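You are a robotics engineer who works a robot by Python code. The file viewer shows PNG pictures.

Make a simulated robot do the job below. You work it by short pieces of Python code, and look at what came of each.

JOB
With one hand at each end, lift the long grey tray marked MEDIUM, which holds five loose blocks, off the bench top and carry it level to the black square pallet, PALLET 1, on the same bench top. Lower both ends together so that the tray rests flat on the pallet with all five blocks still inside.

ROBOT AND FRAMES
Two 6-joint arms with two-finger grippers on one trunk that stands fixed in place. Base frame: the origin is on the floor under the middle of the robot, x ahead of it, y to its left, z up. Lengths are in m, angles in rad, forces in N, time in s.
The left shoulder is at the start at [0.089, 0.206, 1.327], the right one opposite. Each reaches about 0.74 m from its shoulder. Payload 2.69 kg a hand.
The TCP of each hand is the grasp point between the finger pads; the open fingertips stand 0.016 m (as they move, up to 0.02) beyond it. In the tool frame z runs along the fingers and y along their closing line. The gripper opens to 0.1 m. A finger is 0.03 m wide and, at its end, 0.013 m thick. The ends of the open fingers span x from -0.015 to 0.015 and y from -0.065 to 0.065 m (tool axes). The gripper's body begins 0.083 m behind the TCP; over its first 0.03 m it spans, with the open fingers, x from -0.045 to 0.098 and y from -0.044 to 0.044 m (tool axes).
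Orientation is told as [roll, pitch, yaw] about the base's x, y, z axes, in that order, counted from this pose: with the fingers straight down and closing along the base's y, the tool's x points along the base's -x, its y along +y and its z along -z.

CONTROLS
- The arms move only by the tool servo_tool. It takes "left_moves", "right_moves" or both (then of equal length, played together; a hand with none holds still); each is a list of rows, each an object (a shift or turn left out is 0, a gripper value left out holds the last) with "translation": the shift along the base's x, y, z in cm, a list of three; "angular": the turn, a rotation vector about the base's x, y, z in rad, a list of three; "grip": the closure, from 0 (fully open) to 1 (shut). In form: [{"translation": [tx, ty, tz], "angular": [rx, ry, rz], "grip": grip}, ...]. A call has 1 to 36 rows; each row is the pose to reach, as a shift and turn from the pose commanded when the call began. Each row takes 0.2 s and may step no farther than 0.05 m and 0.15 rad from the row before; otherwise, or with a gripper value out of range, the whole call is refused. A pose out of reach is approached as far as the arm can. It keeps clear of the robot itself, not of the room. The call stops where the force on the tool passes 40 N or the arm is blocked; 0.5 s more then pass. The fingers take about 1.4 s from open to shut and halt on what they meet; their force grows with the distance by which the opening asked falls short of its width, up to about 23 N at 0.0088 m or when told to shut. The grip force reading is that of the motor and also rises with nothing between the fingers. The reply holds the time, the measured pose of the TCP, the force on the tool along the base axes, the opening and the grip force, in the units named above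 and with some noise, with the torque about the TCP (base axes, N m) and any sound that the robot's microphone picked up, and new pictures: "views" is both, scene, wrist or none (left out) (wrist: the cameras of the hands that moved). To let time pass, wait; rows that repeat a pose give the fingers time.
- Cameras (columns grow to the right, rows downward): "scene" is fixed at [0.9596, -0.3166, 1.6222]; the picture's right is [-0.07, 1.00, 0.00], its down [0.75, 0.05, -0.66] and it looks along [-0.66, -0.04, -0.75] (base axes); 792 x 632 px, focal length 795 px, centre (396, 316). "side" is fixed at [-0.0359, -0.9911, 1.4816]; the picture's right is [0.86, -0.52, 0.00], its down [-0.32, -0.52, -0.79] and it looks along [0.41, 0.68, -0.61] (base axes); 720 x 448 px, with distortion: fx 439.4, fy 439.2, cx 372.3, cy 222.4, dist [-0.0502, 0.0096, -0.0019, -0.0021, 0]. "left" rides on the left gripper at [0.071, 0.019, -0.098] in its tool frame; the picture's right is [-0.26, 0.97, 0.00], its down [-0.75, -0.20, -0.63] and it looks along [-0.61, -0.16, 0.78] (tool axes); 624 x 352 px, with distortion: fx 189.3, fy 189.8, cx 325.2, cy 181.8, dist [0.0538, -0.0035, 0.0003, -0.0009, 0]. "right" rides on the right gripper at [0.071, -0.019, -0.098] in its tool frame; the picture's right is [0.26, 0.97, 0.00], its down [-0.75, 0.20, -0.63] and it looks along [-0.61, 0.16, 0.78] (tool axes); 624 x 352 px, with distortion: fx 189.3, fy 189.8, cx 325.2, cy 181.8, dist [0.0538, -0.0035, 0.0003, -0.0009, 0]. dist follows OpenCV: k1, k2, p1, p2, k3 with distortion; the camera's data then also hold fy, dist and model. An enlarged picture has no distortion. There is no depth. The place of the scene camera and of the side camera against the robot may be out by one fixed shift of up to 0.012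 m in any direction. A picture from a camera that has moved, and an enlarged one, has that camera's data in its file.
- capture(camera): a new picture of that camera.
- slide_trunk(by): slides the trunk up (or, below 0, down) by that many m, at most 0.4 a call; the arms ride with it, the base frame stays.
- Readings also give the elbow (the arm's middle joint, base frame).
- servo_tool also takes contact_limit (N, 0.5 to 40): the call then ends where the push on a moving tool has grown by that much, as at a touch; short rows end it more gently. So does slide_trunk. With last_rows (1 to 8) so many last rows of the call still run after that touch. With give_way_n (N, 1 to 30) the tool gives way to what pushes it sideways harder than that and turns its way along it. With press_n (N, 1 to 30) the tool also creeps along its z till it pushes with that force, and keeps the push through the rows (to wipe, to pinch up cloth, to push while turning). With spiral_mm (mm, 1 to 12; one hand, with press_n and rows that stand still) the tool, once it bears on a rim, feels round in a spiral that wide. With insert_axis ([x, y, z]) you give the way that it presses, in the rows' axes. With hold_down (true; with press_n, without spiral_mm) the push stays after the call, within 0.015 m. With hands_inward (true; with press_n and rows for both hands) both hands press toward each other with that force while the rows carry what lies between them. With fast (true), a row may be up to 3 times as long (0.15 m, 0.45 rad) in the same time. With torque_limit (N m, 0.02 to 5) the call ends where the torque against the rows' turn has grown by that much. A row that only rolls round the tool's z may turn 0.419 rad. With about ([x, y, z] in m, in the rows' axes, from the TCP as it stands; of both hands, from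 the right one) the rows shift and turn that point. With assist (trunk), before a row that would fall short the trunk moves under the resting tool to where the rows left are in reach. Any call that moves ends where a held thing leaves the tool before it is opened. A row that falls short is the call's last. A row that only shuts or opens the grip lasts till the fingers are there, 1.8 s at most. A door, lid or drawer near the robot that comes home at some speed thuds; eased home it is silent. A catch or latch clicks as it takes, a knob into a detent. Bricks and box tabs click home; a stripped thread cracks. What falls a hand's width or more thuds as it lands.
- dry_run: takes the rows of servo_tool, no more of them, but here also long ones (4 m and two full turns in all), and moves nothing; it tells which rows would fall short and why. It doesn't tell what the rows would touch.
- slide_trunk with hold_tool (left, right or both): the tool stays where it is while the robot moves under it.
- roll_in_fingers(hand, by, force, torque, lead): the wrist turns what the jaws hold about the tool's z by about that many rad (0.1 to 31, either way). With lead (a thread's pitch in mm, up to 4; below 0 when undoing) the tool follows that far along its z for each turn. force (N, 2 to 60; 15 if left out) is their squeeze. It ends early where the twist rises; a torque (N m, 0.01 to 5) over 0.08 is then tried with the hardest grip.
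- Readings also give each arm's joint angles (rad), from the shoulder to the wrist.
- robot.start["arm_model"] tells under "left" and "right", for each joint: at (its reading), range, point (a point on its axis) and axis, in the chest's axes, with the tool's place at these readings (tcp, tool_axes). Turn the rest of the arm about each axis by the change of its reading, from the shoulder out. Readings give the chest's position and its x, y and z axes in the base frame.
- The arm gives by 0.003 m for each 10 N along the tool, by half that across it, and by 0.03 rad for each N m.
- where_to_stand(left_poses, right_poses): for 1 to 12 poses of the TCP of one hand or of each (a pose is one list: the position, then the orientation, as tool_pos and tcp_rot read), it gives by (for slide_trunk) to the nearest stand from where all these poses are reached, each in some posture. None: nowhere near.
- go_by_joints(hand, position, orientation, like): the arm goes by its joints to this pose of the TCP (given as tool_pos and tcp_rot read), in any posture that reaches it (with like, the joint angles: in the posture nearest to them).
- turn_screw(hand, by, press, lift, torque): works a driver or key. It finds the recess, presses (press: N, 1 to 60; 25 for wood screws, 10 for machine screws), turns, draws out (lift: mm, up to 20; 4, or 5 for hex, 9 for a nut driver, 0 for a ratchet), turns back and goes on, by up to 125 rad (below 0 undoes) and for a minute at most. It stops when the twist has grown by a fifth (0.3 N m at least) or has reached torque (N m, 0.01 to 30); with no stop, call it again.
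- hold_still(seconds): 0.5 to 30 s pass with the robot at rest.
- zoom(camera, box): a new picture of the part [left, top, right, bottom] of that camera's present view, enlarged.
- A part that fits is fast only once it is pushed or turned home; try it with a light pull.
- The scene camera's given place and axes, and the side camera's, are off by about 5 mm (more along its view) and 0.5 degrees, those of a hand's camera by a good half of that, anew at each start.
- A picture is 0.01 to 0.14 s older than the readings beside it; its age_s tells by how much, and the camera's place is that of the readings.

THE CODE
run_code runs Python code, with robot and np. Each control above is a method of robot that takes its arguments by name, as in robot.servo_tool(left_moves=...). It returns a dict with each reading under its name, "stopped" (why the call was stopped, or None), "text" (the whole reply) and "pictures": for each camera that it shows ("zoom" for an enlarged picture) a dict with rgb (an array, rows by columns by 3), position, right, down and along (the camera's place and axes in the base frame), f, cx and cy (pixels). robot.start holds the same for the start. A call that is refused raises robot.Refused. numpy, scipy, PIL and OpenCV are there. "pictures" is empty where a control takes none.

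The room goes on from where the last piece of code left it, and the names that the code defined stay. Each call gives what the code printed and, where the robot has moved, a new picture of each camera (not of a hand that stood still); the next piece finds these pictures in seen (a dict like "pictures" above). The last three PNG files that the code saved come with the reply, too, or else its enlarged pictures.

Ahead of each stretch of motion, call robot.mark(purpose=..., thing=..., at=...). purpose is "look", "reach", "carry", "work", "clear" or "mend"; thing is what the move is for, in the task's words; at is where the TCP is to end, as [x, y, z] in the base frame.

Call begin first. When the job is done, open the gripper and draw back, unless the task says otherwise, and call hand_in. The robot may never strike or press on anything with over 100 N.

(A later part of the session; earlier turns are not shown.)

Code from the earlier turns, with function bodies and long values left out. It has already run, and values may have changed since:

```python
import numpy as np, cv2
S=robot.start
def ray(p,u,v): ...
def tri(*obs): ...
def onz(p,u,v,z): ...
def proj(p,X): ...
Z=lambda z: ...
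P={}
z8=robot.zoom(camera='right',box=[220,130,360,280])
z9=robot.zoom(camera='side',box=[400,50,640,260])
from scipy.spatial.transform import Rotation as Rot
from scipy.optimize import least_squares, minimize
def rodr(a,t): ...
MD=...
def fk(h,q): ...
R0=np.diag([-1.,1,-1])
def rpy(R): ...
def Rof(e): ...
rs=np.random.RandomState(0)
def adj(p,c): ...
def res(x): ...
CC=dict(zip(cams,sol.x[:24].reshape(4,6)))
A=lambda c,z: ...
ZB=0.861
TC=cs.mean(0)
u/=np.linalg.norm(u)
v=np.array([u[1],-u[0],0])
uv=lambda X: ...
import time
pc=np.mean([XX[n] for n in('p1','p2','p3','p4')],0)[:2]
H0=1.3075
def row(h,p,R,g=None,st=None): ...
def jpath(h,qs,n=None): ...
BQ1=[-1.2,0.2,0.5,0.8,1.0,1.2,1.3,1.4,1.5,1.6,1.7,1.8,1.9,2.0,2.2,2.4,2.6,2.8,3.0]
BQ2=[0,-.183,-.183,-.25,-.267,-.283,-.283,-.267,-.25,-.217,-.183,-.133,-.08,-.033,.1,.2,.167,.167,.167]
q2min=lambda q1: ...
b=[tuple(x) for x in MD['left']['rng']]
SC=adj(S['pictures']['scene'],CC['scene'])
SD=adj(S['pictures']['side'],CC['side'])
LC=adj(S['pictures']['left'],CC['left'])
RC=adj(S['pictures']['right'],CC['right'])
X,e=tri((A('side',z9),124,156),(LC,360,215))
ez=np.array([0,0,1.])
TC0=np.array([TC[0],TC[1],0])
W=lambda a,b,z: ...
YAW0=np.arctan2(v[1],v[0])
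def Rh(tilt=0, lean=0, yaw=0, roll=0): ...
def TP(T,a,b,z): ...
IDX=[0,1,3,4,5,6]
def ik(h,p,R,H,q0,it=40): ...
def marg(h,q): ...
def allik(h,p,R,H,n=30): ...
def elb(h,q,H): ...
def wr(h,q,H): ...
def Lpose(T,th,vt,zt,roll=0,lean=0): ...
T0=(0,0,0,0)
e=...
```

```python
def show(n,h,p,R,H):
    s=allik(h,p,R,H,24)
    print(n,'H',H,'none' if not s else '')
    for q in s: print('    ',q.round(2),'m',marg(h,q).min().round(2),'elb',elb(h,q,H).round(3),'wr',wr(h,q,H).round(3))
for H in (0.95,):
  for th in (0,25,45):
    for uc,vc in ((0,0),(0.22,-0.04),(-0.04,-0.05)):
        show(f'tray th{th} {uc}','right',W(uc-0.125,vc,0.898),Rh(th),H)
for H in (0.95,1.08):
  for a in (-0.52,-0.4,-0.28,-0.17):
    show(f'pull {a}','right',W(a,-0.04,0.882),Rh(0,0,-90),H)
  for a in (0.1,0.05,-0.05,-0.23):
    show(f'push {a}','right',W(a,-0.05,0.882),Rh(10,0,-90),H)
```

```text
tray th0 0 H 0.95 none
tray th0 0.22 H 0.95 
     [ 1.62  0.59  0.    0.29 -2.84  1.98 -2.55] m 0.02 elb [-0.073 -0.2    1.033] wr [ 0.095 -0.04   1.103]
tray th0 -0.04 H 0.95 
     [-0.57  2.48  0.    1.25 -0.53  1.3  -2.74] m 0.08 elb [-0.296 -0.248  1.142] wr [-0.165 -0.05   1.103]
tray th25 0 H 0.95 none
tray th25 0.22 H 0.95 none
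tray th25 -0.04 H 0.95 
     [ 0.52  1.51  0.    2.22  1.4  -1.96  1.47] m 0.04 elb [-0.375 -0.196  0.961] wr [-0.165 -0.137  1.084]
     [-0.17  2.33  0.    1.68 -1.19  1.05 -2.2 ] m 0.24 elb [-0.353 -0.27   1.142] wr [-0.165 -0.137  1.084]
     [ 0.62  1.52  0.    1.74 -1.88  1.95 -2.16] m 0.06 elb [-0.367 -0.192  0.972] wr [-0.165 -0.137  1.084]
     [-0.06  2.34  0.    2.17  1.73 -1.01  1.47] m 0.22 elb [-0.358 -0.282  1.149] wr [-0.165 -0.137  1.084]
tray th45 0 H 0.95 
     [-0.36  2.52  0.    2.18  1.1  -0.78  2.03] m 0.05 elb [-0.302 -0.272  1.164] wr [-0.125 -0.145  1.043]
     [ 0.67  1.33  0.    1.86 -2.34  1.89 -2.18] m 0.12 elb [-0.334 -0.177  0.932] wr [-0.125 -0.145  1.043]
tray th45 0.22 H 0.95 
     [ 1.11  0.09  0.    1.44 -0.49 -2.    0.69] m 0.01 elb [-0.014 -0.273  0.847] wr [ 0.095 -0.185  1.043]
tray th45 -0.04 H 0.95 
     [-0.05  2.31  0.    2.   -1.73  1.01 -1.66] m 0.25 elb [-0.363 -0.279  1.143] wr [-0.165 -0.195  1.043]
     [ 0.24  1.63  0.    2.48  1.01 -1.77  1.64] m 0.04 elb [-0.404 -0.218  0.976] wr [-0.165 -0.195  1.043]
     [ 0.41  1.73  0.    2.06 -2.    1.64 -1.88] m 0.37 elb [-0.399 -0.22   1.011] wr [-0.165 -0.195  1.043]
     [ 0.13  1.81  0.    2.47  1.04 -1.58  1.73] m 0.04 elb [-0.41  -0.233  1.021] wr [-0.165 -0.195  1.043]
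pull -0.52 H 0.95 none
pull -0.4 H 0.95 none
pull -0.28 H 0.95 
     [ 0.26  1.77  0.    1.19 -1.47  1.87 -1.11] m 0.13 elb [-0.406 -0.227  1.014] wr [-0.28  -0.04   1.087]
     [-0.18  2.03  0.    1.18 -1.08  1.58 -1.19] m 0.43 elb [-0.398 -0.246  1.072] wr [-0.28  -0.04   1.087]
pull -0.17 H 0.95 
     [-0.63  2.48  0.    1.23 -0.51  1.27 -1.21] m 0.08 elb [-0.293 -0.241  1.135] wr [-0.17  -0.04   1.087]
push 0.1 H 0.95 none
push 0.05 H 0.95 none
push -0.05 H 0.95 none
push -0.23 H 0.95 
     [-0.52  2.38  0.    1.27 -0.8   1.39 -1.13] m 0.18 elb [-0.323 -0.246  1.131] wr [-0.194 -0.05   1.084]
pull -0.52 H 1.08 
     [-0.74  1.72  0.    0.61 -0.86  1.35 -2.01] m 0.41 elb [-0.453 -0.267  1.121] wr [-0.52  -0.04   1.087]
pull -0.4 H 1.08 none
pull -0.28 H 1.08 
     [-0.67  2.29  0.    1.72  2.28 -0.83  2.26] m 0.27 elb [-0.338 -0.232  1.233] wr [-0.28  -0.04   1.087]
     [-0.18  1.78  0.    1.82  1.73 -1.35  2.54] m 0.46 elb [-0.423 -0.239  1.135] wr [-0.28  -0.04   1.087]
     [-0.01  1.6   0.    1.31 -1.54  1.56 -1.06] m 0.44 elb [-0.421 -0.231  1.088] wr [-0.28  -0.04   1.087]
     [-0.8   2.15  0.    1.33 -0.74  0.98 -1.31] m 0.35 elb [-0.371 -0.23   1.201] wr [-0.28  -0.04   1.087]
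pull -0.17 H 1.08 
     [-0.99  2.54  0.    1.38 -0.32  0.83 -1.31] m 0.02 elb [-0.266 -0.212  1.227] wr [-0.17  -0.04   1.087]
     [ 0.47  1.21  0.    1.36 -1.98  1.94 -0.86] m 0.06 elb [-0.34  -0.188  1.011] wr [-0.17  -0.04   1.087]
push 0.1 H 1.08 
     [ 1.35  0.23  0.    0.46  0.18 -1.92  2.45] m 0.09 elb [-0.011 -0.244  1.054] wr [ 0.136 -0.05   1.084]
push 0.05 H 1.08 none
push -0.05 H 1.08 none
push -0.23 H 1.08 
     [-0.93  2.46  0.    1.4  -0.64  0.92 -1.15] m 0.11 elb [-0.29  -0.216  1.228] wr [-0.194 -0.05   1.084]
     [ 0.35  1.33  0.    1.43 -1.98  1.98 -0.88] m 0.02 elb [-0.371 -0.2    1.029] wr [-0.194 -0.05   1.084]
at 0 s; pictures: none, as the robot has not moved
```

```python
ZC={h:fk(h,np.zeros(7)) for h in MD}
def rv(a,t):
    K=np.array([[0,-a[2],a[1]],[a[2],0,-a[0]],[-a[1],a[0],0]]);t=np.asarray(t)[...,None,None]
    return np.eye(3)+np.sin(t)*K+(1-np.cos(t))*(K@K)
mv=lambda R,x:np.einsum('...ij,...j->...i',R,x)
dot=lambda a,b:(a*b).sum(-1)
def ang(a,x,y):
    return np.arctan2(dot(np.cross(x,y),a),dot(x,y)-dot(x,a)*dot(y,a))
def aik(h,p,R,H,sb,wb):
    tcp0,Rt0,pt,ax=ZC[h]
    p=np.array(p,float)-np.asarray(H)[...,None]*ez
    w=p+mv(R,Rt0.T@(pt[5]-tcp0))
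    a1,a2,a4=ax[0],ax[1],ax[3]
    ts=np.linalg.lstsq(np.c_[a1,-a2],pt[1]-pt[0],rcond=None)[0];c1=pt[0]+ts[0]*a1;c2=pt[1]+ts[1]*a2
    g=np.linspace(-0.3,2.9,641);wg=mv(rv(a4,g),pt[5]-pt[3])+pt[3]-c2;dg=np.linalg.norm(wg,axis=1);k=dg.argmax()
    r=w-c1;b2=np.cross(a1,a2);al=dot(a1,a2);a2p=a2-al*a1
    Aa,Bb=dot(r,a2p),dot(r,b2);rho=np.hypot(Aa,Bb);ph=np.arctan2(Bb,Aa)
    q1=ph+sb*np.pi/2
    for it in range(14):
        d=np.linalg.norm(r-mv(rv(a1,q1),c2-c1),axis=-1)
        q4=np.interp(-d,-dg[k:],g[k:]);w4=mv(rv(a4,q4),pt[5]-pt[3])+pt[3]-c2
        c=(dot(w4,a2)-al*dot(r,a1))/rho
        q1=ph+sb*np.arccos(np.clip(c,-1,1))
    q1=(q1+2.2)%(2*np.pi)-2.2
    R1=rv(a1,q1);q2=ang(a2,w4,mv(np.swapaxes(R1,-1,-2),r)-(c2-c1));R2=rv(a2,q2)
    M=np.swapaxes(R1@R2@rv(a4,q4),-1,-2)@R@Rt0.T
    t7=mv(M,ax[6]);q6=wb*np.arccos(np.clip(dot(t7,ax[4])*np.sign(ax[6]@ax[4]),-1,1))
    R6=rv(ax[5],q6);q5=ang(ax[4],mv(R6,ax[6]),t7)
    q7=ang(ax[6],ax[5],mv(np.swapaxes(rv(ax[4],q5)@R6,-1,-2)@M,ax[5]))
    q=np.stack([q1,q2,0*q1,q4,q5,q6,q7],-1);rg=MD[h]['rng']
    m=np.minimum(q-rg[:,0],rg[:,1]-q);m[...,2]=3*(q2-q2min(q1));m[...,3]=np.minimum(m[...,3],(dg[k]-d)*10)
    m=np.concatenate([m,(1-np.abs(c))[...,None]*2,np.abs(q6)[...,None]-0.15],-1)
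    e=mv(R1,mv(R2,pt[3]-c2)+c2-c1)+c1+np.asarray(H)[...,None]*ez
    return q,m,e,w+np.asarray(H)[...,None]*ez
for h in MD:
    for sb in(1,-1):
        q,m,e,w=aik(h,S[h+'_tool_pos'],Rof(S[h+'_tcp_rot']),H0,sb,1);print(h,sb,q,m,e)
def bclear(e,w):
    # least distance of the forearm's axis from the bench slab
    out=9
    for s in (0,.33,.66,1):
        X=e+(w-e)*s;b=dot(X-TC0,v);a=dot(X-TC0,u)
        d=np.sqrt(np.maximum(-0.129-b,0)**2+np.maximum(np.maximum(X[...,2]-ZB,0),0)**2+np.maximum(a-0.357,0)**2);out=np.minimum(out,d)
    return out
us=np.arange(-0.54,0.161,0.04)
print('u   ',' '.join('%5.2f'%a for a in us))
for sb in (1,-1):
  for vv in (-0.14,-0.04):
    print('branch',sb,'wrist v',vv)
    for H in (0.9,0.95,1.0,1.05,1.1,1.2,1.3):
        q,m,e,w=aik('right',np.array([W(a,vv,0.882) for a in us]),Rh(0,0,-90),H,sb,1)
        ok=(m[:,[0,1,2,3,7]].min(1)>0);f=w-e;el=np.degrees(np.arcsin(f[:,2]/np.linalg.norm(f,axis=1)));cl=bclear(e,w)
        print('%.2f'%H,' '.join(('%4d'%x+('*' if c<0.075 else ' ')) if o else '   . ' for x,o,c in zip(el,ok,cl)))
```

```text
left 1 [ 1.6438 -0.3733  0.      0.5177 -2.844   1.9372 -2.3278] [ 1.3233  0.0281 -0.5136  0.0603  0.0183  0.0699  0.6742  1.4843  1.7872] [0.3111 0.0222 1.3159]
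left -1 [-1.1301 -2.4378 -0.      0.21    0.4472  1.6429 -2.7007] [ 0.0218 -2.0364 -7.286  -0.2611  2.4151  0.3643  0.3013  1.7867  1.4929] [0.3036 0.0753 1.3685]
right 1 [-0.3301  1.8925 -0.      2.3517 -1.5664  1.1109 -2.4081] [0.8218 0.6731 6.0187 0.1615 1.2959 0.8962 0.5939 0.0357 0.9609] [ 0.0917 -0.4872  1.3908]
right -1 [ 0.1478  1.1745  0.      2.3861 -1.7438  1.9504 -2.2882] [1.2997 1.3911 4.0522 0.1272 1.1186 0.0567 0.7138 0.0827 1.8004] [ 0.127  -0.4755  1.2027]
u    -0.54 -0.50 -0.46 -0.42 -0.38 -0.34 -0.30 -0.26 -0.22 -0.18 -0.14 -0.10 -0.06 -0.02  0.02  0.06  0.10  0.14
branch 1 wrist v -0.14
0.90    .     .     .     .     .     .     .     .     .     7    -4     .     .     .     .     .     .     . 
0.95    .     .     .     .     .     .     .     .     .     2   -13     .     .     .     .     .     .     . 
1.00    .     .     .     .     .     .     .     .     .    -7   -23     .     .     .     .     .     .     . 
1.05    .     .     .     .     .     .     .     .     .   -22   -35     .     .     .     .     .     .     . 
1.10    .     .     .     .     .     .     .     .   -22   -39   -47     .     .     .     .     .     .     . 
1.20    .     .     .     .     .   -41     .     .     .     .     .     .     .     .     .     .     .     . 
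1.30    .     .     .     .     .     .     .     .     .     .     .     .     .     .     .     .     .     . 
branch 1 wrist v -0.04
0.90    .     .     .     .     .     .    19     9     2     0     .     .     .     .     .     .     .     . 
0.95    .     .     .     .     .     .     .     2    -5   -10   -12     .     .     .     .     .     .     . 
1.00    .     .     .     .     .     .     .    -6   -15   -19     .     .     .     .     .     .     .     . 
1.05    .     .     .     .     .     .     .   -20   -26   -29     .     .     .     .     .     .     .     . 
1.10    .     .     .     .     .   -18   -28   -33   -36   -38     .     .     .     .     .     .     .     . 
1.20    .     .     .     .     .     .     .     .     .     .     .     .     .     .     .     .     .     . 
1.30    .     .     .     .     .     .     .     .     .     .     .     .     .     .     .     .     .     . 
branch -1 wrist v -0.14
0.90    .     .     .     .     .     .     .     .     .    57*   67*   72*   72*   70*   65    59    52    42 
0.95    .     .     .     .     .     .     .     .     .    45    60*   66*   68*   66*   62    56    50    41 
1.00    .     .     .     .     .     .     .     .     .    37    53*   61*   63*   61    58    52    46    38 
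1.05    .     .     .     .     .     .     .     .     .    34    48    55    57    55    52    47    41    33 
1.10    .     .     .     .     .     .     .     .     9    32    43    49    50    48    45    40    34    27 
1.20    .     .     .     .     .   -38   -11     4    16    24    30    32    32    30    27    23    18    11 
1.30  -26   -27   -26   -23   -18   -12    -6     0     5     9    11    12    11    10     7     3    -2   -12 
branch -1 wrist v -0.04
0.90    .     .     .     .     .     .    38    48*   53*   56*   57*   56*   53*   49*   43    34     .     . 
0.95    .     .     .     .     .     .     .    35    44*   49*   52*   52*   50*   47*   42    34    22     . 
1.00    .     .     .     .     .     .     .    24    36    42    46*   47*   46*   43    38    32    22     . 
1.05    0     .     .     .     .     .     .    19    29    36    39    41    40    38    34    28    19     . 
1.10   -1   -13     .     .     .   -11     5    16    24    30    33    34    34    32    28    22    13     . 
1.20   -5    -8    -9    -9    -6    -1     3     9    13    17    19    19    18    16    12     6    -7     . 
1.30    .     .   -14   -13   -11    -8    -5    -2     0     1     1     1     0    -4   -10     .     .     .
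at 0 s; pictures: none, as the robot has not moved
```

```python
import shutil,os
print(os.cpu_count())
def bfk(h,q):
    m=MD[h];n=len(q);R=np.broadcast_to(np.eye(3),(n,3,3));t=np.zeros((n,3));pts=[];axs=[]
    for i in IDX:
        pts.append(R@m['pt'][i]+t);axs.append(R@m['ax'][i])
        R=R@rv(m['ax'][i],q[:,i]-m['at'][i]);t=pts[-1]-R@m['pt'][i]
    return R@m['tcp']+t,R@m['R'],np.stack(pts,1),np.stack(axs,1)
def bik(h,p,R,H,q0,it=25):
    q=np.array(q0,float);n=len(q);p=np.broadcast_to(p-np.asarray(H)[...,None]*ez,(n,3));R=np.broadcast_to(R,(n,3,3));err=np.ones(n);act=np.arange(n)
    for k in range(it):
        pp,RR,pts,axs=bfk(h,q[act])
        e=np.c_[p[act]-pp,0.2*Rot.from_matrix(R[act]@np.swapaxes(RR,1,2)).as_rotvec()]
        err[act]=np.linalg.norm(e,axis=1);go=err[act]>5e-5
        if not go.any():break
        act=act[go];e=e[go];pp=pp[go];pts=pts[go];axs=axs[go]
        Jt=np.concatenate([np.cross(axs,pp[:,None]-pts),0.2*axs],2)
        dq=np.linalg.solve(Jt@np.swapaxes(Jt,1,2)+(1e-6+0.02*err[act]**2)[:,None,None]*np.eye(6),Jt@e[...,None])[...,0]
        dq*=np.minimum(1,0.5/np.abs(dq).max(1))[:,None]
        q[np.ix_(act,IDX)]+=dq
    return q,err
def bm(h,q,H):
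    rg=MD[h]['rng'];m=np.minimum(q-rg[:,0],rg[:,1]-q);m[:,2]=3*(q[:,1]-q2min(q[:,0]));m[:,3]=np.minimum(m[:,3],(q[:,3]-0.2))
    pp,RR,pts,axs=bfk(h,q);Jt=np.concatenate([np.cross(axs,pp[:,None]-pts),0.2*axs],2)
    sv=np.linalg.svd(Jt,compute_uv=False)[:,-1]
    Hh=np.asarray(H)[...,None]*ez
    e=pts[:,2]+Hh;wc=pts[:,3]+axs[:,3]*dot(pts[:,4]-pts[:,3],axs[:,3])[:,None]+Hh
    return np.c_[m,(sv-0.008)*10,(bclear(e,wc)-0.07)*8]
def seeds(h,p,R,H,ns=12):
    n=len(p);rg=MD[h]['rng'];ix=np.repeat(np.arange(n),ns)
    q,e=bik(h,p[ix],R[ix],H[ix],rs.uniform(rg[:,0],rg[:,1],(n*ns,7)),30)
    q=(q+np.pi)%(2*np.pi)-np.pi;ok=(e<1e-4)&(bm(h,q,H[ix]).min(1)>0)
    q,ix=q[ok],ix[ok];_,k=np.unique(np.c_[ix,np.round(q*8)],axis=0,return_index=True)
    return q[k],ix[k]
def track(h,Ps,Rs,Hs,ns=12):
    # Ps: n x k x 3
    q,ix=seeds(h,Ps[:,0],Rs[:,0],Hs[:,0],ns);M=bm(h,q,Hs[ix,0]);Q=[q]
    for k in range(1,Ps.shape[1]):
        if len(q)==0:break
        q2,e=bik(h,Ps[ix,k],Rs[ix,k],Hs[ix,k],q,10)
        M=np.minimum(M,bm(h,q2,Hs[ix,k]));ok=(e<2e-4)&(M.min(1)>0)&(np.abs(q2-q).max(1)<0.6)
        Q=[a[ok] for a in Q+[q2]];q=Q[-1];ix=ix[ok];M=M[ok]
    return ix,np.stack(Q,1),M
import itertools
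t=time.time()
Ts=[np.array([0.22,-0.04,0,0])*(1-s)+np.array([-0.04,-0.06,0,0.027])*s+[0,0,0,0.03*(0<s<1)] for s in np.linspace(0,1,9)]
C=list(itertools.product((0.9,0.95,1.0,1.05),(-30,-15,0,15,30,45,60),(0,10),(0,180),(0.0,0.045)))
Rs=np.array([[Rh(th,le,T[2],ro) for T in Ts] for H,th,le,ro,vv in C]);Ps=np.array([[TP(T,-0.125,vv,0.892) for T in Ts] for H,th,le,ro,vv in C])-0.009*Rs[...,2];Hs=np.array([[c[0]]*len(Ts) for c in C])
ix,Q,M=track('right',Ps,Rs,Hs)
for i in np.argsort(-M.min(1))[:40]:print(C[ix[i]],M[i].min().round(2),M[i].argmin(),Q[i,0].round(2),Q[i,-1].round(2))
print(time.time()-t)
```

```text
2
(1.05, 60, 10, 0, 0.045) 0.09 3 [ 0.7   0.03  0.    1.56 -0.59 -1.4   0.73] [-0.12  1.16  0.    2.42  0.2  -1.48  1.36]
(1.05, 60, 10, 180, 0.045) 0.09 3 [ 0.7   0.03  0.    1.56 -0.59 -1.4  -2.41] [-0.12  1.16  0.    2.42  0.2  -1.47 -1.78]
(1.05, 60, 0, 180, 0.045) 0.05 5 [ 0.79 -0.01  0.    1.37 -0.76 -1.46 -2.31] [ 0.17  0.77  0.    2.36 -0.04 -1.84 -2.18]
(1.05, 60, 0, 0, 0.045) 0.05 5 [ 0.79 -0.01  0.    1.37 -0.76 -1.46  0.84] [ 0.17  0.77  0.    2.36 -0.04 -1.84  0.96]
(1.05, 15, 10, 0, 0.045) 0.02 5 [ 1.12  0.61  0.    0.95 -2.69  1.81 -2.44] [ 0.39  1.49  0.    1.49 -1.73  1.63 -2.37]
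(1.05, 15, 10, 180, 0.045) 0.02 5 [ 1.12  0.61  0.    0.95 -2.69  1.81  0.7 ] [ 0.39  1.49  0.    1.49 -1.73  1.63  0.77]
(1.05, 30, 10, 180, 0.045) 0.01 4 [ 0.97  0.57  0.    1.32 -2.85  1.8   0.76] [ 0.1   1.74  0.    1.75 -1.73  1.2   0.99]
(1.05, 30, 10, 0, 0.045) 0.01 4 [ 0.97  0.57  0.    1.32 -2.85  1.8  -2.39] [ 0.1   1.74  0.    1.75 -1.73  1.2  -2.15]
0.5509564876556396
at 0 s; pictures: none, as the robot has not moved
```

```python
_bc=bclear
def bclear(e,w): return _bc(e,w)+0.01
def mapm(h,f,seed,xs,Hl):
    PR=[f(x) for x in xs]
    print('      ',' '.join('%6.2f'%x for x in xs))
    for H in Hl:
        q,e=bik(h,np.array([a for a,b in PR]),np.array([b for a,b in PR]),H,np.tile(seed,(len(xs),1)),40)
        M=bm(h,q,H)
        print('H %.2f'%H,' '.join('%4d/%d'%(round(100*m.min()),m.argmin()) if ee<2e-4 else '     .' for m,ee in zip(M,e)))
def Rpose(T,th,vt,zt,roll=0,lean=0):
    R=Rh(th,lean,T[2],roll);return TP(T,-0.125,vt,zt)-0.009*R[:,2],R
xs=[-0.1,-0.07,-0.04,0,0.05,0.1,0.15,0.2,0.25]
for th,vt,zt in [(45,-0.046,0.895),(58,-0.04,0.897)]:
  for vc in (0,-0.06):
    print('LEFT th',th,'vc',vc)
    mapm('left',lambda x:Lpose((x,vc,0,0),th,vt,zt,0,-10),[1.3,-0.1,0,0.9,-2.6,1,-2.8],xs,(0.92,0.96,1.0,1.04,1.08,1.12,1.16))
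```

```text
LEFT th 45 vc 0
        -0.10  -0.07  -0.04   0.00   0.05   0.10   0.15   0.20   0.25
H 0.92      .      .      .      .      .      .      .      .      .
H 0.96      .      .      .      .      .      .      .      .      .
H 1.00      .      .      .      .      .      .      .      .      .
H 1.04      .      .      .      .      .      .      .      .      .
H 1.08      .      .      .      .      .      .      .      .      .
H 1.12      .      .      .      .      .      .      .      .      .
H 1.16      .      .      .      .      .      .      .      .      .
LEFT th 45 vc -0.06
        -0.10  -0.07  -0.04   0.00   0.05   0.10   0.15   0.20   0.25
H 0.92  -28/2  -16/6  -22/6  -30/6  -43/6  -63/6      .      .      .
H 0.96  -34/2  -20/6  -25/6  -33/6  -44/6  -61/6      .      .      .
H 1.00  -44/2  -26/6  -30/6  -37/6  -47/6  -63/6      .      .      .
H 1.04  -58/2  -36/2  -36/6  -42/6  -52/6  -67/6      .      .      .
H 1.08  -69/2  -47/2  -42/6  -48/6  -58/6  -74/6      .      .      .
H 1.12  -76/2  -53/2  -49/6  -54/6  -65/6  -84/6      .      .      .
H 1.16  -77/2  -55/2  -55/6  -62/6  -75/6      .      .      .      .
LEFT th 58 vc 0
        -0.10  -0.07  -0.04   0.00   0.05   0.10   0.15   0.20   0.25
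H 0.92  -43/2  -34/6  -43/6  -60/6      .      .      .      .      .
H 0.96  -41/2  -36/6  -45/6  -59/6      .      .      .      .      .
H 1.00  -44/2  -41/6  -49/6  -64/6      .      .      .      .      .
H 1.04  -47/2  -48/6  -57/6  -75/6      .      .      .      .      .
H 1.08  -50/6  -60/6  -72/6      .      .      .      .      .      .
H 1.12      .      .      .      .      .      .      .      .      .
H 1.16      .      .      .      .      .      .      .      .      .
LEFT th 58 vc -0.06
        -0.10  -0.07  -0.04   0.00   0.05   0.10   0.15   0.20   0.25
H 0.92  -37/2  -23/6  -27/6  -33/6  -44/6  -58/6  -81/6      .      .
H 0.96  -55/2  -31/2  -34/6  -39/6  -49/6  -62/6  -83/6      .      .
H 1.00  -73/2  -48/2  -42/6  -46/6  -55/6  -68/6  -89/6      .      .
H 1.04  -88/2  -61/2  -50/6  -54/6  -62/6  -75/6  -97/6      .      .
H 1.08  -96/2  -69/2  -59/6  -62/6  -71/6  -85/6 -112/6      .      .
H 1.12 -101/2  -73/2  -68/6  -72/6  -82/6  -99/6 -145/6      .      .
H 1.16  -99/2  -75/6  -78/6  -84/6  -97/6 -121/6      .      .      .
at 0 s; pictures: none, as the robot has not moved
```

```python
Hl=(0.92,0.96,1.0,1.04,1.08,1.12,1.16)
for th,vt,zt in [(50,-0.05,0.898),(55,-0.046,0.898),(60,-0.042,0.898),(65,-0.036,0.898)]:
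    print('START th',th,'cols lean')
    mapm('left',lambda x:Lpose(T0,th,vt,zt,180,x),[1.3,-0.1,0,0.7,-2.6,1,0],[-10,-8,-6,-4,-2,0],Hl[:5])
for th,vt,zt in [(45,-0.05,0.897),(55,-0.046,0.898)]:
  for le in (-4,-10):
    print('LEFT th',th,'lean',le,'vc -0.06')
    mapm('left',lambda x:Lpose((x,-0.06,0,0),th,vt,zt,180,le),[1.3,-0.1,0,0.9,-2.6,1,0],xs,Hl)
```

```text
START th 50 cols lean
       -10.00  -8.00  -6.00  -4.00  -2.00   0.00
H 0.92      .      .      .      .      .      .
H 0.96      .      .   -6/2   -4/2   -6/2   -8/2
H 1.00      .    0/2    0/2   -1/2   -3/2   -6/2
H 1.04      .   -2/3    1/2   -1/2   -4/2   -7/2
H 1.08      .      .      .   -6/2   -8/2  -11/2
START th 55 cols lean
       -10.00  -8.00  -6.00  -4.00  -2.00   0.00
H 0.92   -4/3    3/2    3/2    2/2    0/2   -3/2
H 0.96    9/2    9/2    7/2    5/2    2/2   -1/2
H 1.00   11/2    9/2    6/2    4/2    0/2   -3/2
H 1.04    7/2    5/2    3/2    0/2   -3/2   -7/2
H 1.08  -12/3    0/2   -1/2   -4/2   -6/2  -10/2
START th 60 cols lean
       -10.00  -8.00  -6.00  -4.00  -2.00   0.00
H 0.92   13/2   12/2   10/2    8/2    5/2    2/2
H 0.96   15/2   13/2   10/2    7/2    4/2    0/2
H 1.00   11/2    9/2    6/2    3/2   -1/2   -4/2
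H 1.04    7/2    5/2    2/2   -1/2   -5/2   -9/2
H 1.08    1/2    0/2   -3/2   -6/2  -10/2  -13/2
START th 65 cols lean
       -10.00  -8.00  -6.00  -4.00  -2.00   0.00
H 0.92   15/2   14/2   12/2   10/2    7/2    3/2
H 0.96   13/2   11/2    8/2    5/2    2/2   -2/2
H 1.00    9/2    7/2    4/2    1/2   -2/2   -6/2
H 1.04    4/2    2/2   -1/2   -5/2   -8/2  -12/2
H 1.08   -6/2   -6/2   -7/2  -10/2  -13/2  -16/2
LEFT th 45 lean -4 vc -0.06
        -0.10  -0.07  -0.04   0.00   0.05   0.10   0.15   0.20   0.25
H 0.92  -40/2  -20/2    0/2   18/4   27/4   32/7      .      .      .
H 0.96  -48/2  -28/2   -8/2   11/4   21/4   32/4   14/3      .      .
H 1.00  -61/2  -39/2  -18/2    5/4   17/4   28/4   21/7      .      .
H 1.04  -77/2  -55/2  -31/2   -1/2   13/4   25/4   22/7      .      .
H 1.08  -91/2  -67/2  -43/2  -11/2   10/4   24/4   18/7      .      .
H 1.12  -99/2  -75/2  -50/2  -19/2    9/4   24/4    2/3      .      .
H 1.16 -100/2  -77/2  -53/2  -22/2   10/4   25/7      .      .      .
LEFT th 45 lean -10 vc -0.06
        -0.10  -0.07  -0.04   0.00   0.05   0.10   0.15   0.20   0.25
H 0.92  -27/2   -8/2   11/2   28/1   37/1   19/7      .      .      .
H 0.96  -34/2  -15/2    5/2   24/1   34/1   28/7      .      .      .
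H 1.00  -45/2  -24/2   -3/2   20/1   31/1   32/7      .      .      .
H 1.04  -60/2  -37/2  -15/2   14/2   28/1   32/7      .      .      .
H 1.08  -72/2  -49/2  -26/2    4/2   25/1   29/7      .      .      .
H 1.12  -79/2  -56/2  -32/2   -2/2   24/1   22/7      .      .      .
H 1.16  -81/2  -58/2  -35/2   -6/2   22/1    0/3      .      .      .
LEFT th 55 lean -4 vc -0.06
        -0.10  -0.07  -0.04   0.00   0.05   0.10   0.15   0.20   0.25
H 0.92  -49/2  -27/2   -5/2   12/4   24/4   36/4   36/7      .      .
H 0.96  -67/2  -43/2  -19/2    7/4   20/4   33/4   40/7    2/3      .
H 1.00  -89/2  -63/2  -37/2   -3/2   16/4   30/4   41/7    7/3      .
H 1.04 -107/2  -79/2  -51/2  -16/2   13/4   29/4   39/7    2/3      .
H 1.08 -119/2  -89/2  -61/2  -25/2   13/4   29/4   34/7      .      .
H 1.12 -126/2  -96/2  -66/2  -31/2    9/2   28/1   25/7      .      .
H 1.16 -124/2  -96/2  -68/2  -32/2    6/2   27/1    4/3      .      .
LEFT th 55 lean -10 vc -0.06
        -0.10  -0.07  -0.04   0.00   0.05   0.10   0.15   0.20   0.25
H 0.92  -34/2  -13/2    8/2   25/1   35/1   43/7   20/3      .      .
H 0.96  -50/2  -26/2   -4/2   20/1   32/1   42/1   27/7      .      .
H 1.00  -69/2  -44/2  -19/2   13/2   28/1   39/1   29/7      .      .
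H 1.04  -85/2  -58/2  -32/2    1/2   26/1   36/1   26/7      .      .
H 1.08  -95/2  -67/2  -41/2   -8/2   23/1   34/1   19/3      .      .
H 1.12 -100/2  -72/2  -46/2  -13/2   22/1   32/1   -2/3      .      .
H 1.16 -100/2  -73/2  -47/2  -16/2   20/2   21/7      .      .      .
at 0 s; pictures: none, as the robot has not moved
```

```python
def best_any(h,PR,Hl):
    C=[(i,H) for H in Hl for i in range(len(PR))]
    p=np.array([PR[i][0] for i,H in C]);R=np.array([PR[i][1] for i,H in C]);Hs=np.array([H for i,H in C])
    q,ix=seeds(h,p,R,Hs,16);M=bm(h,q,Hs[ix]);M[:,6]=9
    for sg in (1,-1):
        print('  q6 sign',sg)
        for j,H in enumerate(Hl):
            s=[]
            for i in range(len(PR)):
                k=np.where((ix==j*len(PR)+i)&(np.sign(q[:,5])==sg)&(q[:,1]<1.9))[0]
                if len(k):k=k[M[k].min(1).argmax()];s.append('%4d/%d'%(round(100*M[k].min()),M[k].argmin()))
                else:s.append('     .')
            print('H %.2f'%H,' '.join(s))
xs=[-0.08,-0.04,0,0.05,0.1,0.15,0.2,0.25]
print(xs)
for th,vv in ((20,0.04),(20,-0.02),(40,0.04),(40,-0.02),(60,0.04),(60,-0.02)):
    print('RIGHT tilt',th,'v',vv)
    best_any('right',[Rpose((x,0,0,0),th,vv,0.9,0,10) for x in xs],(0.94,0.98,1.02,1.06,1.10,1.15))
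```

```text
[-0.08, -0.04, 0, 0.05, 0.1, 0.15, 0.2, 0.25]
RIGHT tilt 20 v 0.04
  q6 sign 1
H 0.94   22/5   13/5    6/5    2/5    1/5    6/5   10/4      .
H 0.98   35/7   25/5   16/5   10/5    8/5   10/5   14/4    2/4
H 1.02   37/7   36/5   26/5   18/5   15/5   16/5   15/4    4/4
H 1.06   42/7   45/5   35/5   27/5   23/5   24/5   16/4    5/4
H 1.10   49/7   53/5   44/5   35/5   31/5   28/4   15/4    5/4
H 1.15   59/7   63/5   54/5   46/5   39/4   26/4   14/4    4/4
  q6 sign -1
H 0.94   23/5    3/5      .      .      .      .    4/5    3/7
H 0.98   23/7   16/5    0/5      .      .      .    6/5   23/7
H 1.02   24/7   26/5    9/5      .      .      .   11/5   29/5
H 1.06   30/7   33/5   17/5    5/5    3/5    7/5   17/5   35/5
H 1.10   39/7   39/5   24/5   14/5   11/5   16/5   26/5   37/7
H 1.15   53/7   44/5   33/5   25/5   24/5   28/5   38/5   33/7
RIGHT tilt 20 v -0.02
  q6 sign 1
H 0.94      .   21/5    4/5      .      .      .      .    2/5
H 0.98      .   27/7   16/5    1/5      .      .      .    5/5
H 1.02      .   29/7   27/5   11/5    2/5      .    2/5    7/4
H 1.06      .   35/7   36/5   19/5   10/5    6/5    9/5    6/4
H 1.10   18/7   44/7   44/5   27/5   18/5   15/5   16/4    4/4
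H 1.15   43/7   57/7   52/5   37/5   29/5   26/5   12/4    1/4
  q6 sign -1
H 0.94      .   15/7      .      .      .      .      .      .
H 0.98      .    8/7    9/5      .      .      .      .      .
H 1.02      .   10/7   16/5      .      .      .      .    1/5
H 1.06      .   19/7   20/5      .      .      .      .    8/5
H 1.10      .   31/7   22/5    1/5      .      .    4/5   16/5
H 1.15   31/7   45/3   26/5   11/5    6/5    9/5   17/5   29/5
RIGHT tilt 40 v 0.04
  q6 sign 1
H 0.94      .   26/7   31/8    5/8      .      .      .      .
H 0.98      .   28/7   48/5   21/8    6/8    3/8      .      .
H 1.02      .   34/7   53/7   37/8   20/8   12/4      .      .
H 1.06   13/7   44/7   59/7   44/4   26/4    9/4      .      .
H 1.10   38/7   54/7   55/4   38/4   21/4    5/4      .      .
H 1.15   52/7   57/4   44/4   29/4   14/4      .      .      .
  q6 sign -1
H 0.94      .    8/7      .      .      .      .   10/5   24/5
H 0.98      .   11/7   11/8      .      .    6/5   16/5   29/5
H 1.02      .   22/7   24/8    6/8    9/5   14/5   23/5   35/5
H 1.06      .   34/7   35/5   21/5   19/5   23/5   32/5   43/5
H 1.10   29/7   46/7   42/5   31/5   30/5   34/5   42/5   53/5
H 1.15   53/7   56/3   52/5   45/5   45/5   49/5   57/5   55/1
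RIGHT tilt 40 v -0.02
  q6 sign 1
H 0.94      .      .   31/7    9/5      .      .      .      .
H 0.98      .      .   31/7   17/5    2/8      .      .      .
H 1.02      .      .   36/7   25/5   10/5    4/5      .      .
H 1.06      .      .   43/7   32/5   18/5    6/4      .      .
H 1.10      .   35/7   51/7   38/4      .    0/4      .      .
H 1.15   39/7   52/4   41/4   26/4    9/4      .      .      .
  q6 sign -1
H 0.94      .      .   16/7      .      .      .      .    3/5
H 0.98      .      .   17/7      .      .      .      .    9/5
H 1.02      .      .   18/3      .      .      .    5/5   17/5
H 1.06      .    2/7   21/3    1/5      .    6/5   16/5   26/5
H 1.10      .   21/3   25/3   12/5   12/5   18/5   27/5   37/5
H 1.15   29/3   30/3   35/3   29/5   30/5   35/5   43/5   41/1
RIGHT tilt 60 v 0.04
  q6 sign 1
H 0.94      .      .   38/7    1/8      .      .      .      .
H 0.98      .   13/7   43/7   15/8      .      .      .      .
H 1.02      .   31/7   34/4   18/4      .      .      .      .
H 1.06   20/7   30/4   22/4    8/4      .      .      .      .
H 1.10   17/4   17/4   11/4      .      .      .      .    0/4
H 1.15    5/4    3/4      .      .      .      .      .    6/4
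  q6 sign -1
H 0.94      .      .    4/8      .    4/8   13/8   22/8   28/8
H 0.98      .    4/7   12/8    8/8   14/8   22/8   27/8   33/8
H 1.02      .   27/7   24/8   21/8   24/8   28/8   33/8   38/8
H 1.06   20/7   36/3   33/8   30/8   32/8   35/8   39/8   44/8
H 1.10   38/8   41/8   41/8   39/8   40/8   43/8   46/8   45/8
H 1.15   40/8   42/8   45/8   47/8   47/8   47/8   45/8   43/8
RIGHT tilt 60 v -0.02
  q6 sign 1
H 0.94      .      .   22/7    4/8      .      .      .      .
H 0.98      .      .   29/7   16/8      .      .      .    1/4
H 1.02      .      .   28/3   17/4      .      .      .    5/4
H 1.06      .   24/4   20/4    5/4      .      .      .    9/4
H 1.10    4/4   10/4    5/4      .      .      .    1/4   13/4
H 1.15      .      .      .      .      .      .    7/4   18/4
  q6 sign -1
H 0.94      .      .    5/3      .      .   10/5   22/5   33/5
H 0.98      .      .    7/3    5/5   11/5   21/5   32/5   39/1
H 1.02      .   10/7   11/3   19/5   25/5   34/5   41/1   35/1
H 1.06      .   12/3   18/3   29/3   40/5   47/1   38/1   32/1
H 1.10   20/3   21/3   26/3   36/3   50/3   43/1   35/1   30/1
H 1.15   33/3   34/3   38/3   48/3   50/1   40/1   33/1   28/2
at 0 s; pictures: none, as the robot has not moved
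```

```python
def Ppose(a,b,tu,tv,roll=0,yaw=0,z=0.873):
    # fingertips' middle at (a,b,z); closing along v; fingers point toward +u by tu, toward +v by tv
    R=Rh(-tu,tv,-90+yaw,roll);return W(a,b,z)-0.0095*R[:,2],R
print(uv(TC0+Ppose(0,0,20,0)[1][:,2]),uv(TC0+Ppose(0,0,0,20)[1][:,2]),'cam side',uv(TC0+Ppose(0,0,0,0)[1][:,0]))
xs=[-0.51,-0.46,-0.42,-0.38,-0.34,-0.3,-0.25,-0.2,-0.15];print(xs)
for tu in (-10,0,15):
    print('PULL',tu)
    best_any('right',[Ppose(x,-0.025-0.045*(x+0.51)/0.36,tu,0) for x in xs],(1.05,1.10,1.15,1.2,1.25,1.3))
xs=[-0.24,-0.18,-0.12,-0.06,0,0.04,0.08,0.10,0.12,0.14];print(xs)
for tu,tv in ((-8,0),(-20,0),(-20,8)):
    print('PUSH',tu,tv)
    best_any('right',[Ppose(x,-0.035-0.04*(x+0.24)/0.36,tu,tv) for x in xs],(1.0,1.05,1.10,1.15,1.2))
```

```text
[ 0.342  -0.     -0.9397] [-0.      0.342  -0.9397] cam side [1. 0. 0.]
[-0.51, -0.46, -0.42, -0.38, -0.34, -0.3, -0.25, -0.2, -0.15]
PULL -10
  q6 sign 1
H 1.05      .      .      .      .      .   20/7    5/5      .      .
H 1.10   12/7      .      .    1/7   20/7   34/5   13/5      .      .
H 1.15   24/7   27/7   28/7   33/7   40/7   36/5   20/5    6/5      .
H 1.20   28/7   39/7   44/7   49/7   51/5   41/5   27/5   15/5    5/5
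H 1.25   18/3   41/7   50/7   57/7   56/5   47/5   35/5   25/5   17/5
H 1.30      .   31/7   46/7   55/7   62/7   56/5   46/5   37/5   27/4
  q6 sign -1
H 1.05      .      .      .      .      .      .    7/5      .      .
H 1.10      .      .      .      .      .   21/7    6/5      .      .
H 1.15   21/7   16/7   15/7   20/7   28/7   29/5    4/5      .      .
H 1.20   30/7   35/7   38/7   42/7   40/5   25/5    6/5      .      .
H 1.25   29/7   43/7   50/7   50/5   39/5   27/5   14/5    3/5      .
H 1.30    9/7   39/7   51/7   54/5   45/5   36/5   26/5   19/5   15/5
PULL 0
  q6 sign 1
H 1.05    3/7      .      .      .      .      .   23/7   13/5      .
H 1.10   11/7    1/7      .      .      .   16/7   37/7   21/5    6/5
H 1.15   16/7   23/7   23/7   25/7   30/7   39/7   44/5   28/5   15/5
H 1.20    8/3   32/7   38/7   43/7   48/7   54/7   48/5   35/5   24/5
H 1.25      .   30/7   42/7   51/7   57/7   63/7   54/5   43/5   34/5
H 1.30      .    4/3   36/7   48/7   56/7   62/7   62/5   53/5   46/5
  q6 sign -1
H 1.05      .      .      .      .      .      .    2/7   17/5      .
H 1.10   10/7      .      .      .      .      .   23/7   17/5      .
H 1.15   19/7      .   11/7    9/7   15/7   26/7   39/7   15/5      .
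H 1.20   22/7   32/7   34/7   36/7   41/7   46/7   35/5   16/5    1/5
H 1.25   12/7   35/7   44/7   50/7   56/7   51/5   36/5   22/5   11/5
H 1.30      .   27/7   43/7   53/7   62/7   53/5   42/5   33/5   25/5
PULL 15
  q6 sign 1
H 1.05      .    1/7      .      .      .      .      .   17/7   38/5
H 1.10      .   11/7    3/7      .      .      .   10/7   35/7   45/5
H 1.15      .   16/7      .   23/7   23/7   28/7   39/7   52/7   50/5
H 1.20      .   10/3   29/7   36/7   42/7   47/7   56/7   64/7   56/5
H 1.25      .      .   25/7   39/7   48/7   55/7   63/7   69/7   62/5
H 1.30      .      .      .   30/7   43/7   52/7   60/7   65/7   69/7
  q6 sign -1
H 1.05      .      .      .      .      .      .      .      .   30/7
H 1.10      .   12/7      .      .      .      .      .   20/7   40/7
H 1.15      .   21/7   21/7   16/7   12/7   14/7   26/7   40/7   44/5
H 1.20      .   22/7   31/7   35/7   37/7   41/7   48/7   58/7   42/5
H 1.25      .   12/7   32/7   41/7   48/7   54/7   64/7   59/5   45/5
H 1.30      .      .   21/7   38/7   48/7   56/7   66/7   62/5   52/5
[-0.24, -0.18, -0.12, -0.06, 0, 0.04, 0.08, 0.1, 0.12, 0.14]
PUSH -8 0
  q6 sign 1
H 1.00      .      .      .      .      .      .      .      .      .      .
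H 1.05    2/5      .      .      .      .      .      .      .      .      .
H 1.10   11/5      .      .      .      .      .      .      .      .      .
H 1.15   20/5    6/5      .      .      .      .      .      .      .      .
H 1.20   28/5   17/5    8/5    5/5    7/5    2/4      .      .      .      .
  q6 sign -1
H 1.00      .      .      .      .      .      .      .      .      .      .
H 1.05      .      .      .      .      .      .      .      .      .      .
H 1.10    0/5      .      .      .      .      .      .      .    4/5      .
H 1.15    3/5      .      .      .      .      .      .    8/5   14/7      .
H 1.20    9/5      .      .      .      .    4/5   17/5   18/7      .      .
PUSH -20 0
  q6 sign 1
H 1.00      .      .      .      .      .      .      .      .      .      .
H 1.05      .      .      .      .      .      .      .      .      .      .
H 1.10      .      .      .      .      .      .      .      .      .      .
H 1.15      .      .      .      .      .      .      .      .      .      .
H 1.20    8/5      .      .      .      .      .      .      .      .      .
  q6 sign -1
H 1.00      .      .      .      .      .      .      .      .      .      .
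H 1.05      .      .      .      .      .      .      .      .      .      .
H 1.10      .      .      .      .      .      .    2/5      .      .      .
H 1.15      .      .      .      .      .      .      .      .      .      .
H 1.20      .      .      .      .      .   14/5      .      .      .      .
PUSH -20 8
  q6 sign 1
H 1.00      .      .      .      .      .      .      .      .      .      .
H 1.05      .      .      .      .      .      .      .      .      .      .
H 1.10      .      .      .      .      .      .      .      .      .      .
H 1.15    6/5      .      .      .      .      .      .      .      .      .
H 1.20   15/5    2/5      .      .      .      .      .      .      .      .
  q6 sign -1
H 1.00      .      .      .      .      .      .      .      .      .      .
H 1.05      .      .      .      .      .      .      .      .      .      .
H 1.10      .      .      .      .      .      .      .    3/5      .      .
H 1.15      .      .      .      .      .      .    7/5   10/7      .      .
H 1.20      .      .      .      .    1/5   10/5   14/7      .      .      .
at 0 s; pictures: none, as the robot has not moved
```

```python
xs=[-0.24,-0.18,-0.12,-0.06,0,0.04,0.08,0.10,0.12,0.14];print(xs)
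for tu,tv in ((-7,10),(-7,20),(-7,30),(-7,45)):
    print('PUSH',tu,tv)
    best_any('right',[Ppose(x,-0.03-0.04*(x+0.24)/0.36,tu,tv) for x in xs],(1.05,1.10,1.15,1.2,1.25,1.3))
```

```text
[-0.24, -0.18, -0.12, -0.06, 0, 0.04, 0.08, 0.1, 0.12, 0.14]
PUSH -7 10
  q6 sign 1
H 1.05   25/5      .      .      .      .      .      .      .      .      .
H 1.10   32/5   10/5      .      .      .      .      .      .      .      .
H 1.15   38/5   19/5    5/5      .      .      .      .      .      .      .
H 1.20   44/5   28/5   16/5    9/5    1/4      .      .      .      .      .
H 1.25   52/5   39/5   25/4   10/4      .      .      .      .      .      .
H 1.30   46/4   32/4   17/4    3/4      .      .      .      .      .      .
  q6 sign -1
H 1.05   24/5      .      .      .      .      .      .      .      .      .
H 1.10   20/5      .      .      .      .      .      .      .    1/5    9/5
H 1.15   18/5      .      .      .      .      .    2/5    8/5   15/5   24/5
H 1.20   21/5    4/5      .      .    3/5    9/5   18/5   24/5   32/5   14/7
H 1.25   30/5   18/5   13/5   14/5   20/5   27/5   37/5   32/7    8/7      .
H 1.30   43/5   34/5   31/5   33/5   40/5   48/7   19/7      .      .      .
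PUSH -7 20
  q6 sign 1
H 1.05   22/7   12/5      .      .      .      .      .      .      .      .
H 1.10   38/7   20/5      .      .      .      .      .      .      .      .
H 1.15   54/7   28/5   10/5      .      .      .      .      .      .      .
H 1.20   57/5   36/5   21/5    3/4      .      .      .      .      .      .
H 1.25   46/4   29/4   12/4      .      .      .      .      .      .      .
H 1.30   35/4   19/4    4/4      .      .      .      .      .      .      .
  q6 sign -1
H 1.05      .      .      .      .      .      .      .      .      .      .
H 1.10   25/7      .      .      .      .      .      .      .    5/5   11/5
H 1.15   27/5      .      .      .      .    2/5    9/5   13/5   18/5   24/5
H 1.20   30/5   12/5    6/5    7/5   12/5   18/5   25/5   29/5   34/5   36/1
H 1.25   41/5   28/5   24/5   25/5   30/5      .   40/1   38/1   37/1   21/7
H 1.30   55/5   46/5   43/5   44/5   49/5   44/1   40/1   29/7      .      .
PUSH -7 30
  q6 sign 1
H 1.05      .   23/5      .      .      .      .      .      .      .      .
H 1.10   31/7   29/5    4/5      .      .      .      .      .      .      .
H 1.15   50/7   35/5   14/5      .      .      .      .      .      .    1/4
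H 1.20   43/4   26/4    6/4      .      .      .      .      .    1/4    2/4
H 1.25   29/4   13/4      .      .      .      .      .    1/4    3/4    4/4
H 1.30   17/4    2/4      .      .      .      .    1/4    3/4    5/4    6/4
  q6 sign -1
H 1.05      .      .      .      .      .      .      .      .    2/5    7/5
H 1.10   20/7      .      .      .      .    0/5    7/5   10/5   14/5   18/5
H 1.15   33/5    8/5    1/5    4/5   10/5   15/5   21/5   24/5   28/5   30/1
H 1.20   40/5   24/5   20/5   22/5   27/5   31/5   34/1   32/1   30/1   29/1
H 1.25   54/5   43/5   39/5   40/5   43/1   37/1   33/1   31/1   30/1   29/1
H 1.30   70/5   62/5   59/5   52/1   42/1   37/1   33/1   32/1   27/7      .
PUSH -7 45
  q6 sign 1
H 1.05      .   31/5      .      .      .      .      .      .    2/5    5/5
H 1.10   32/7   27/4    3/4      .      .    3/5    9/5   12/5   15/5   18/5
H 1.15   24/4   10/4      .      .    4/4   16/4   24/5   26/5   29/5   32/5
H 1.20    8/4      .      .      .    8/4   19/4   27/4   30/4   33/4   35/4
H 1.25      .      .      .      .   13/4   22/4   30/4   33/4   35/4   37/4
H 1.30      .      .      .    4/4   18/4   26/4   33/4   36/4   39/4   29/7
  q6 sign -1
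H 1.05      .      .      .      .    8/5   14/5   19/5   21/5   24/5   24/1
H 1.10   19/3   13/5   10/5   16/5   24/5   28/5   25/2   23/2   21/2   20/2
H 1.15   32/3   33/5   31/5   35/5   35/1   21/2   14/2   13/2   12/2   13/2
H 1.20   47/3   52/3   51/5   44/1   33/1   17/2    9/2    8/2    9/2   11/2
H 1.25   65/3   69/3   56/1   43/1   33/2   18/2   10/2   10/2   12/2   15/2
H 1.30   72/7   67/1   54/1   42/1   34/1   23/2   16/2   18/2      .      .
at 0 s; pictures: none, as the robot has not moved
```

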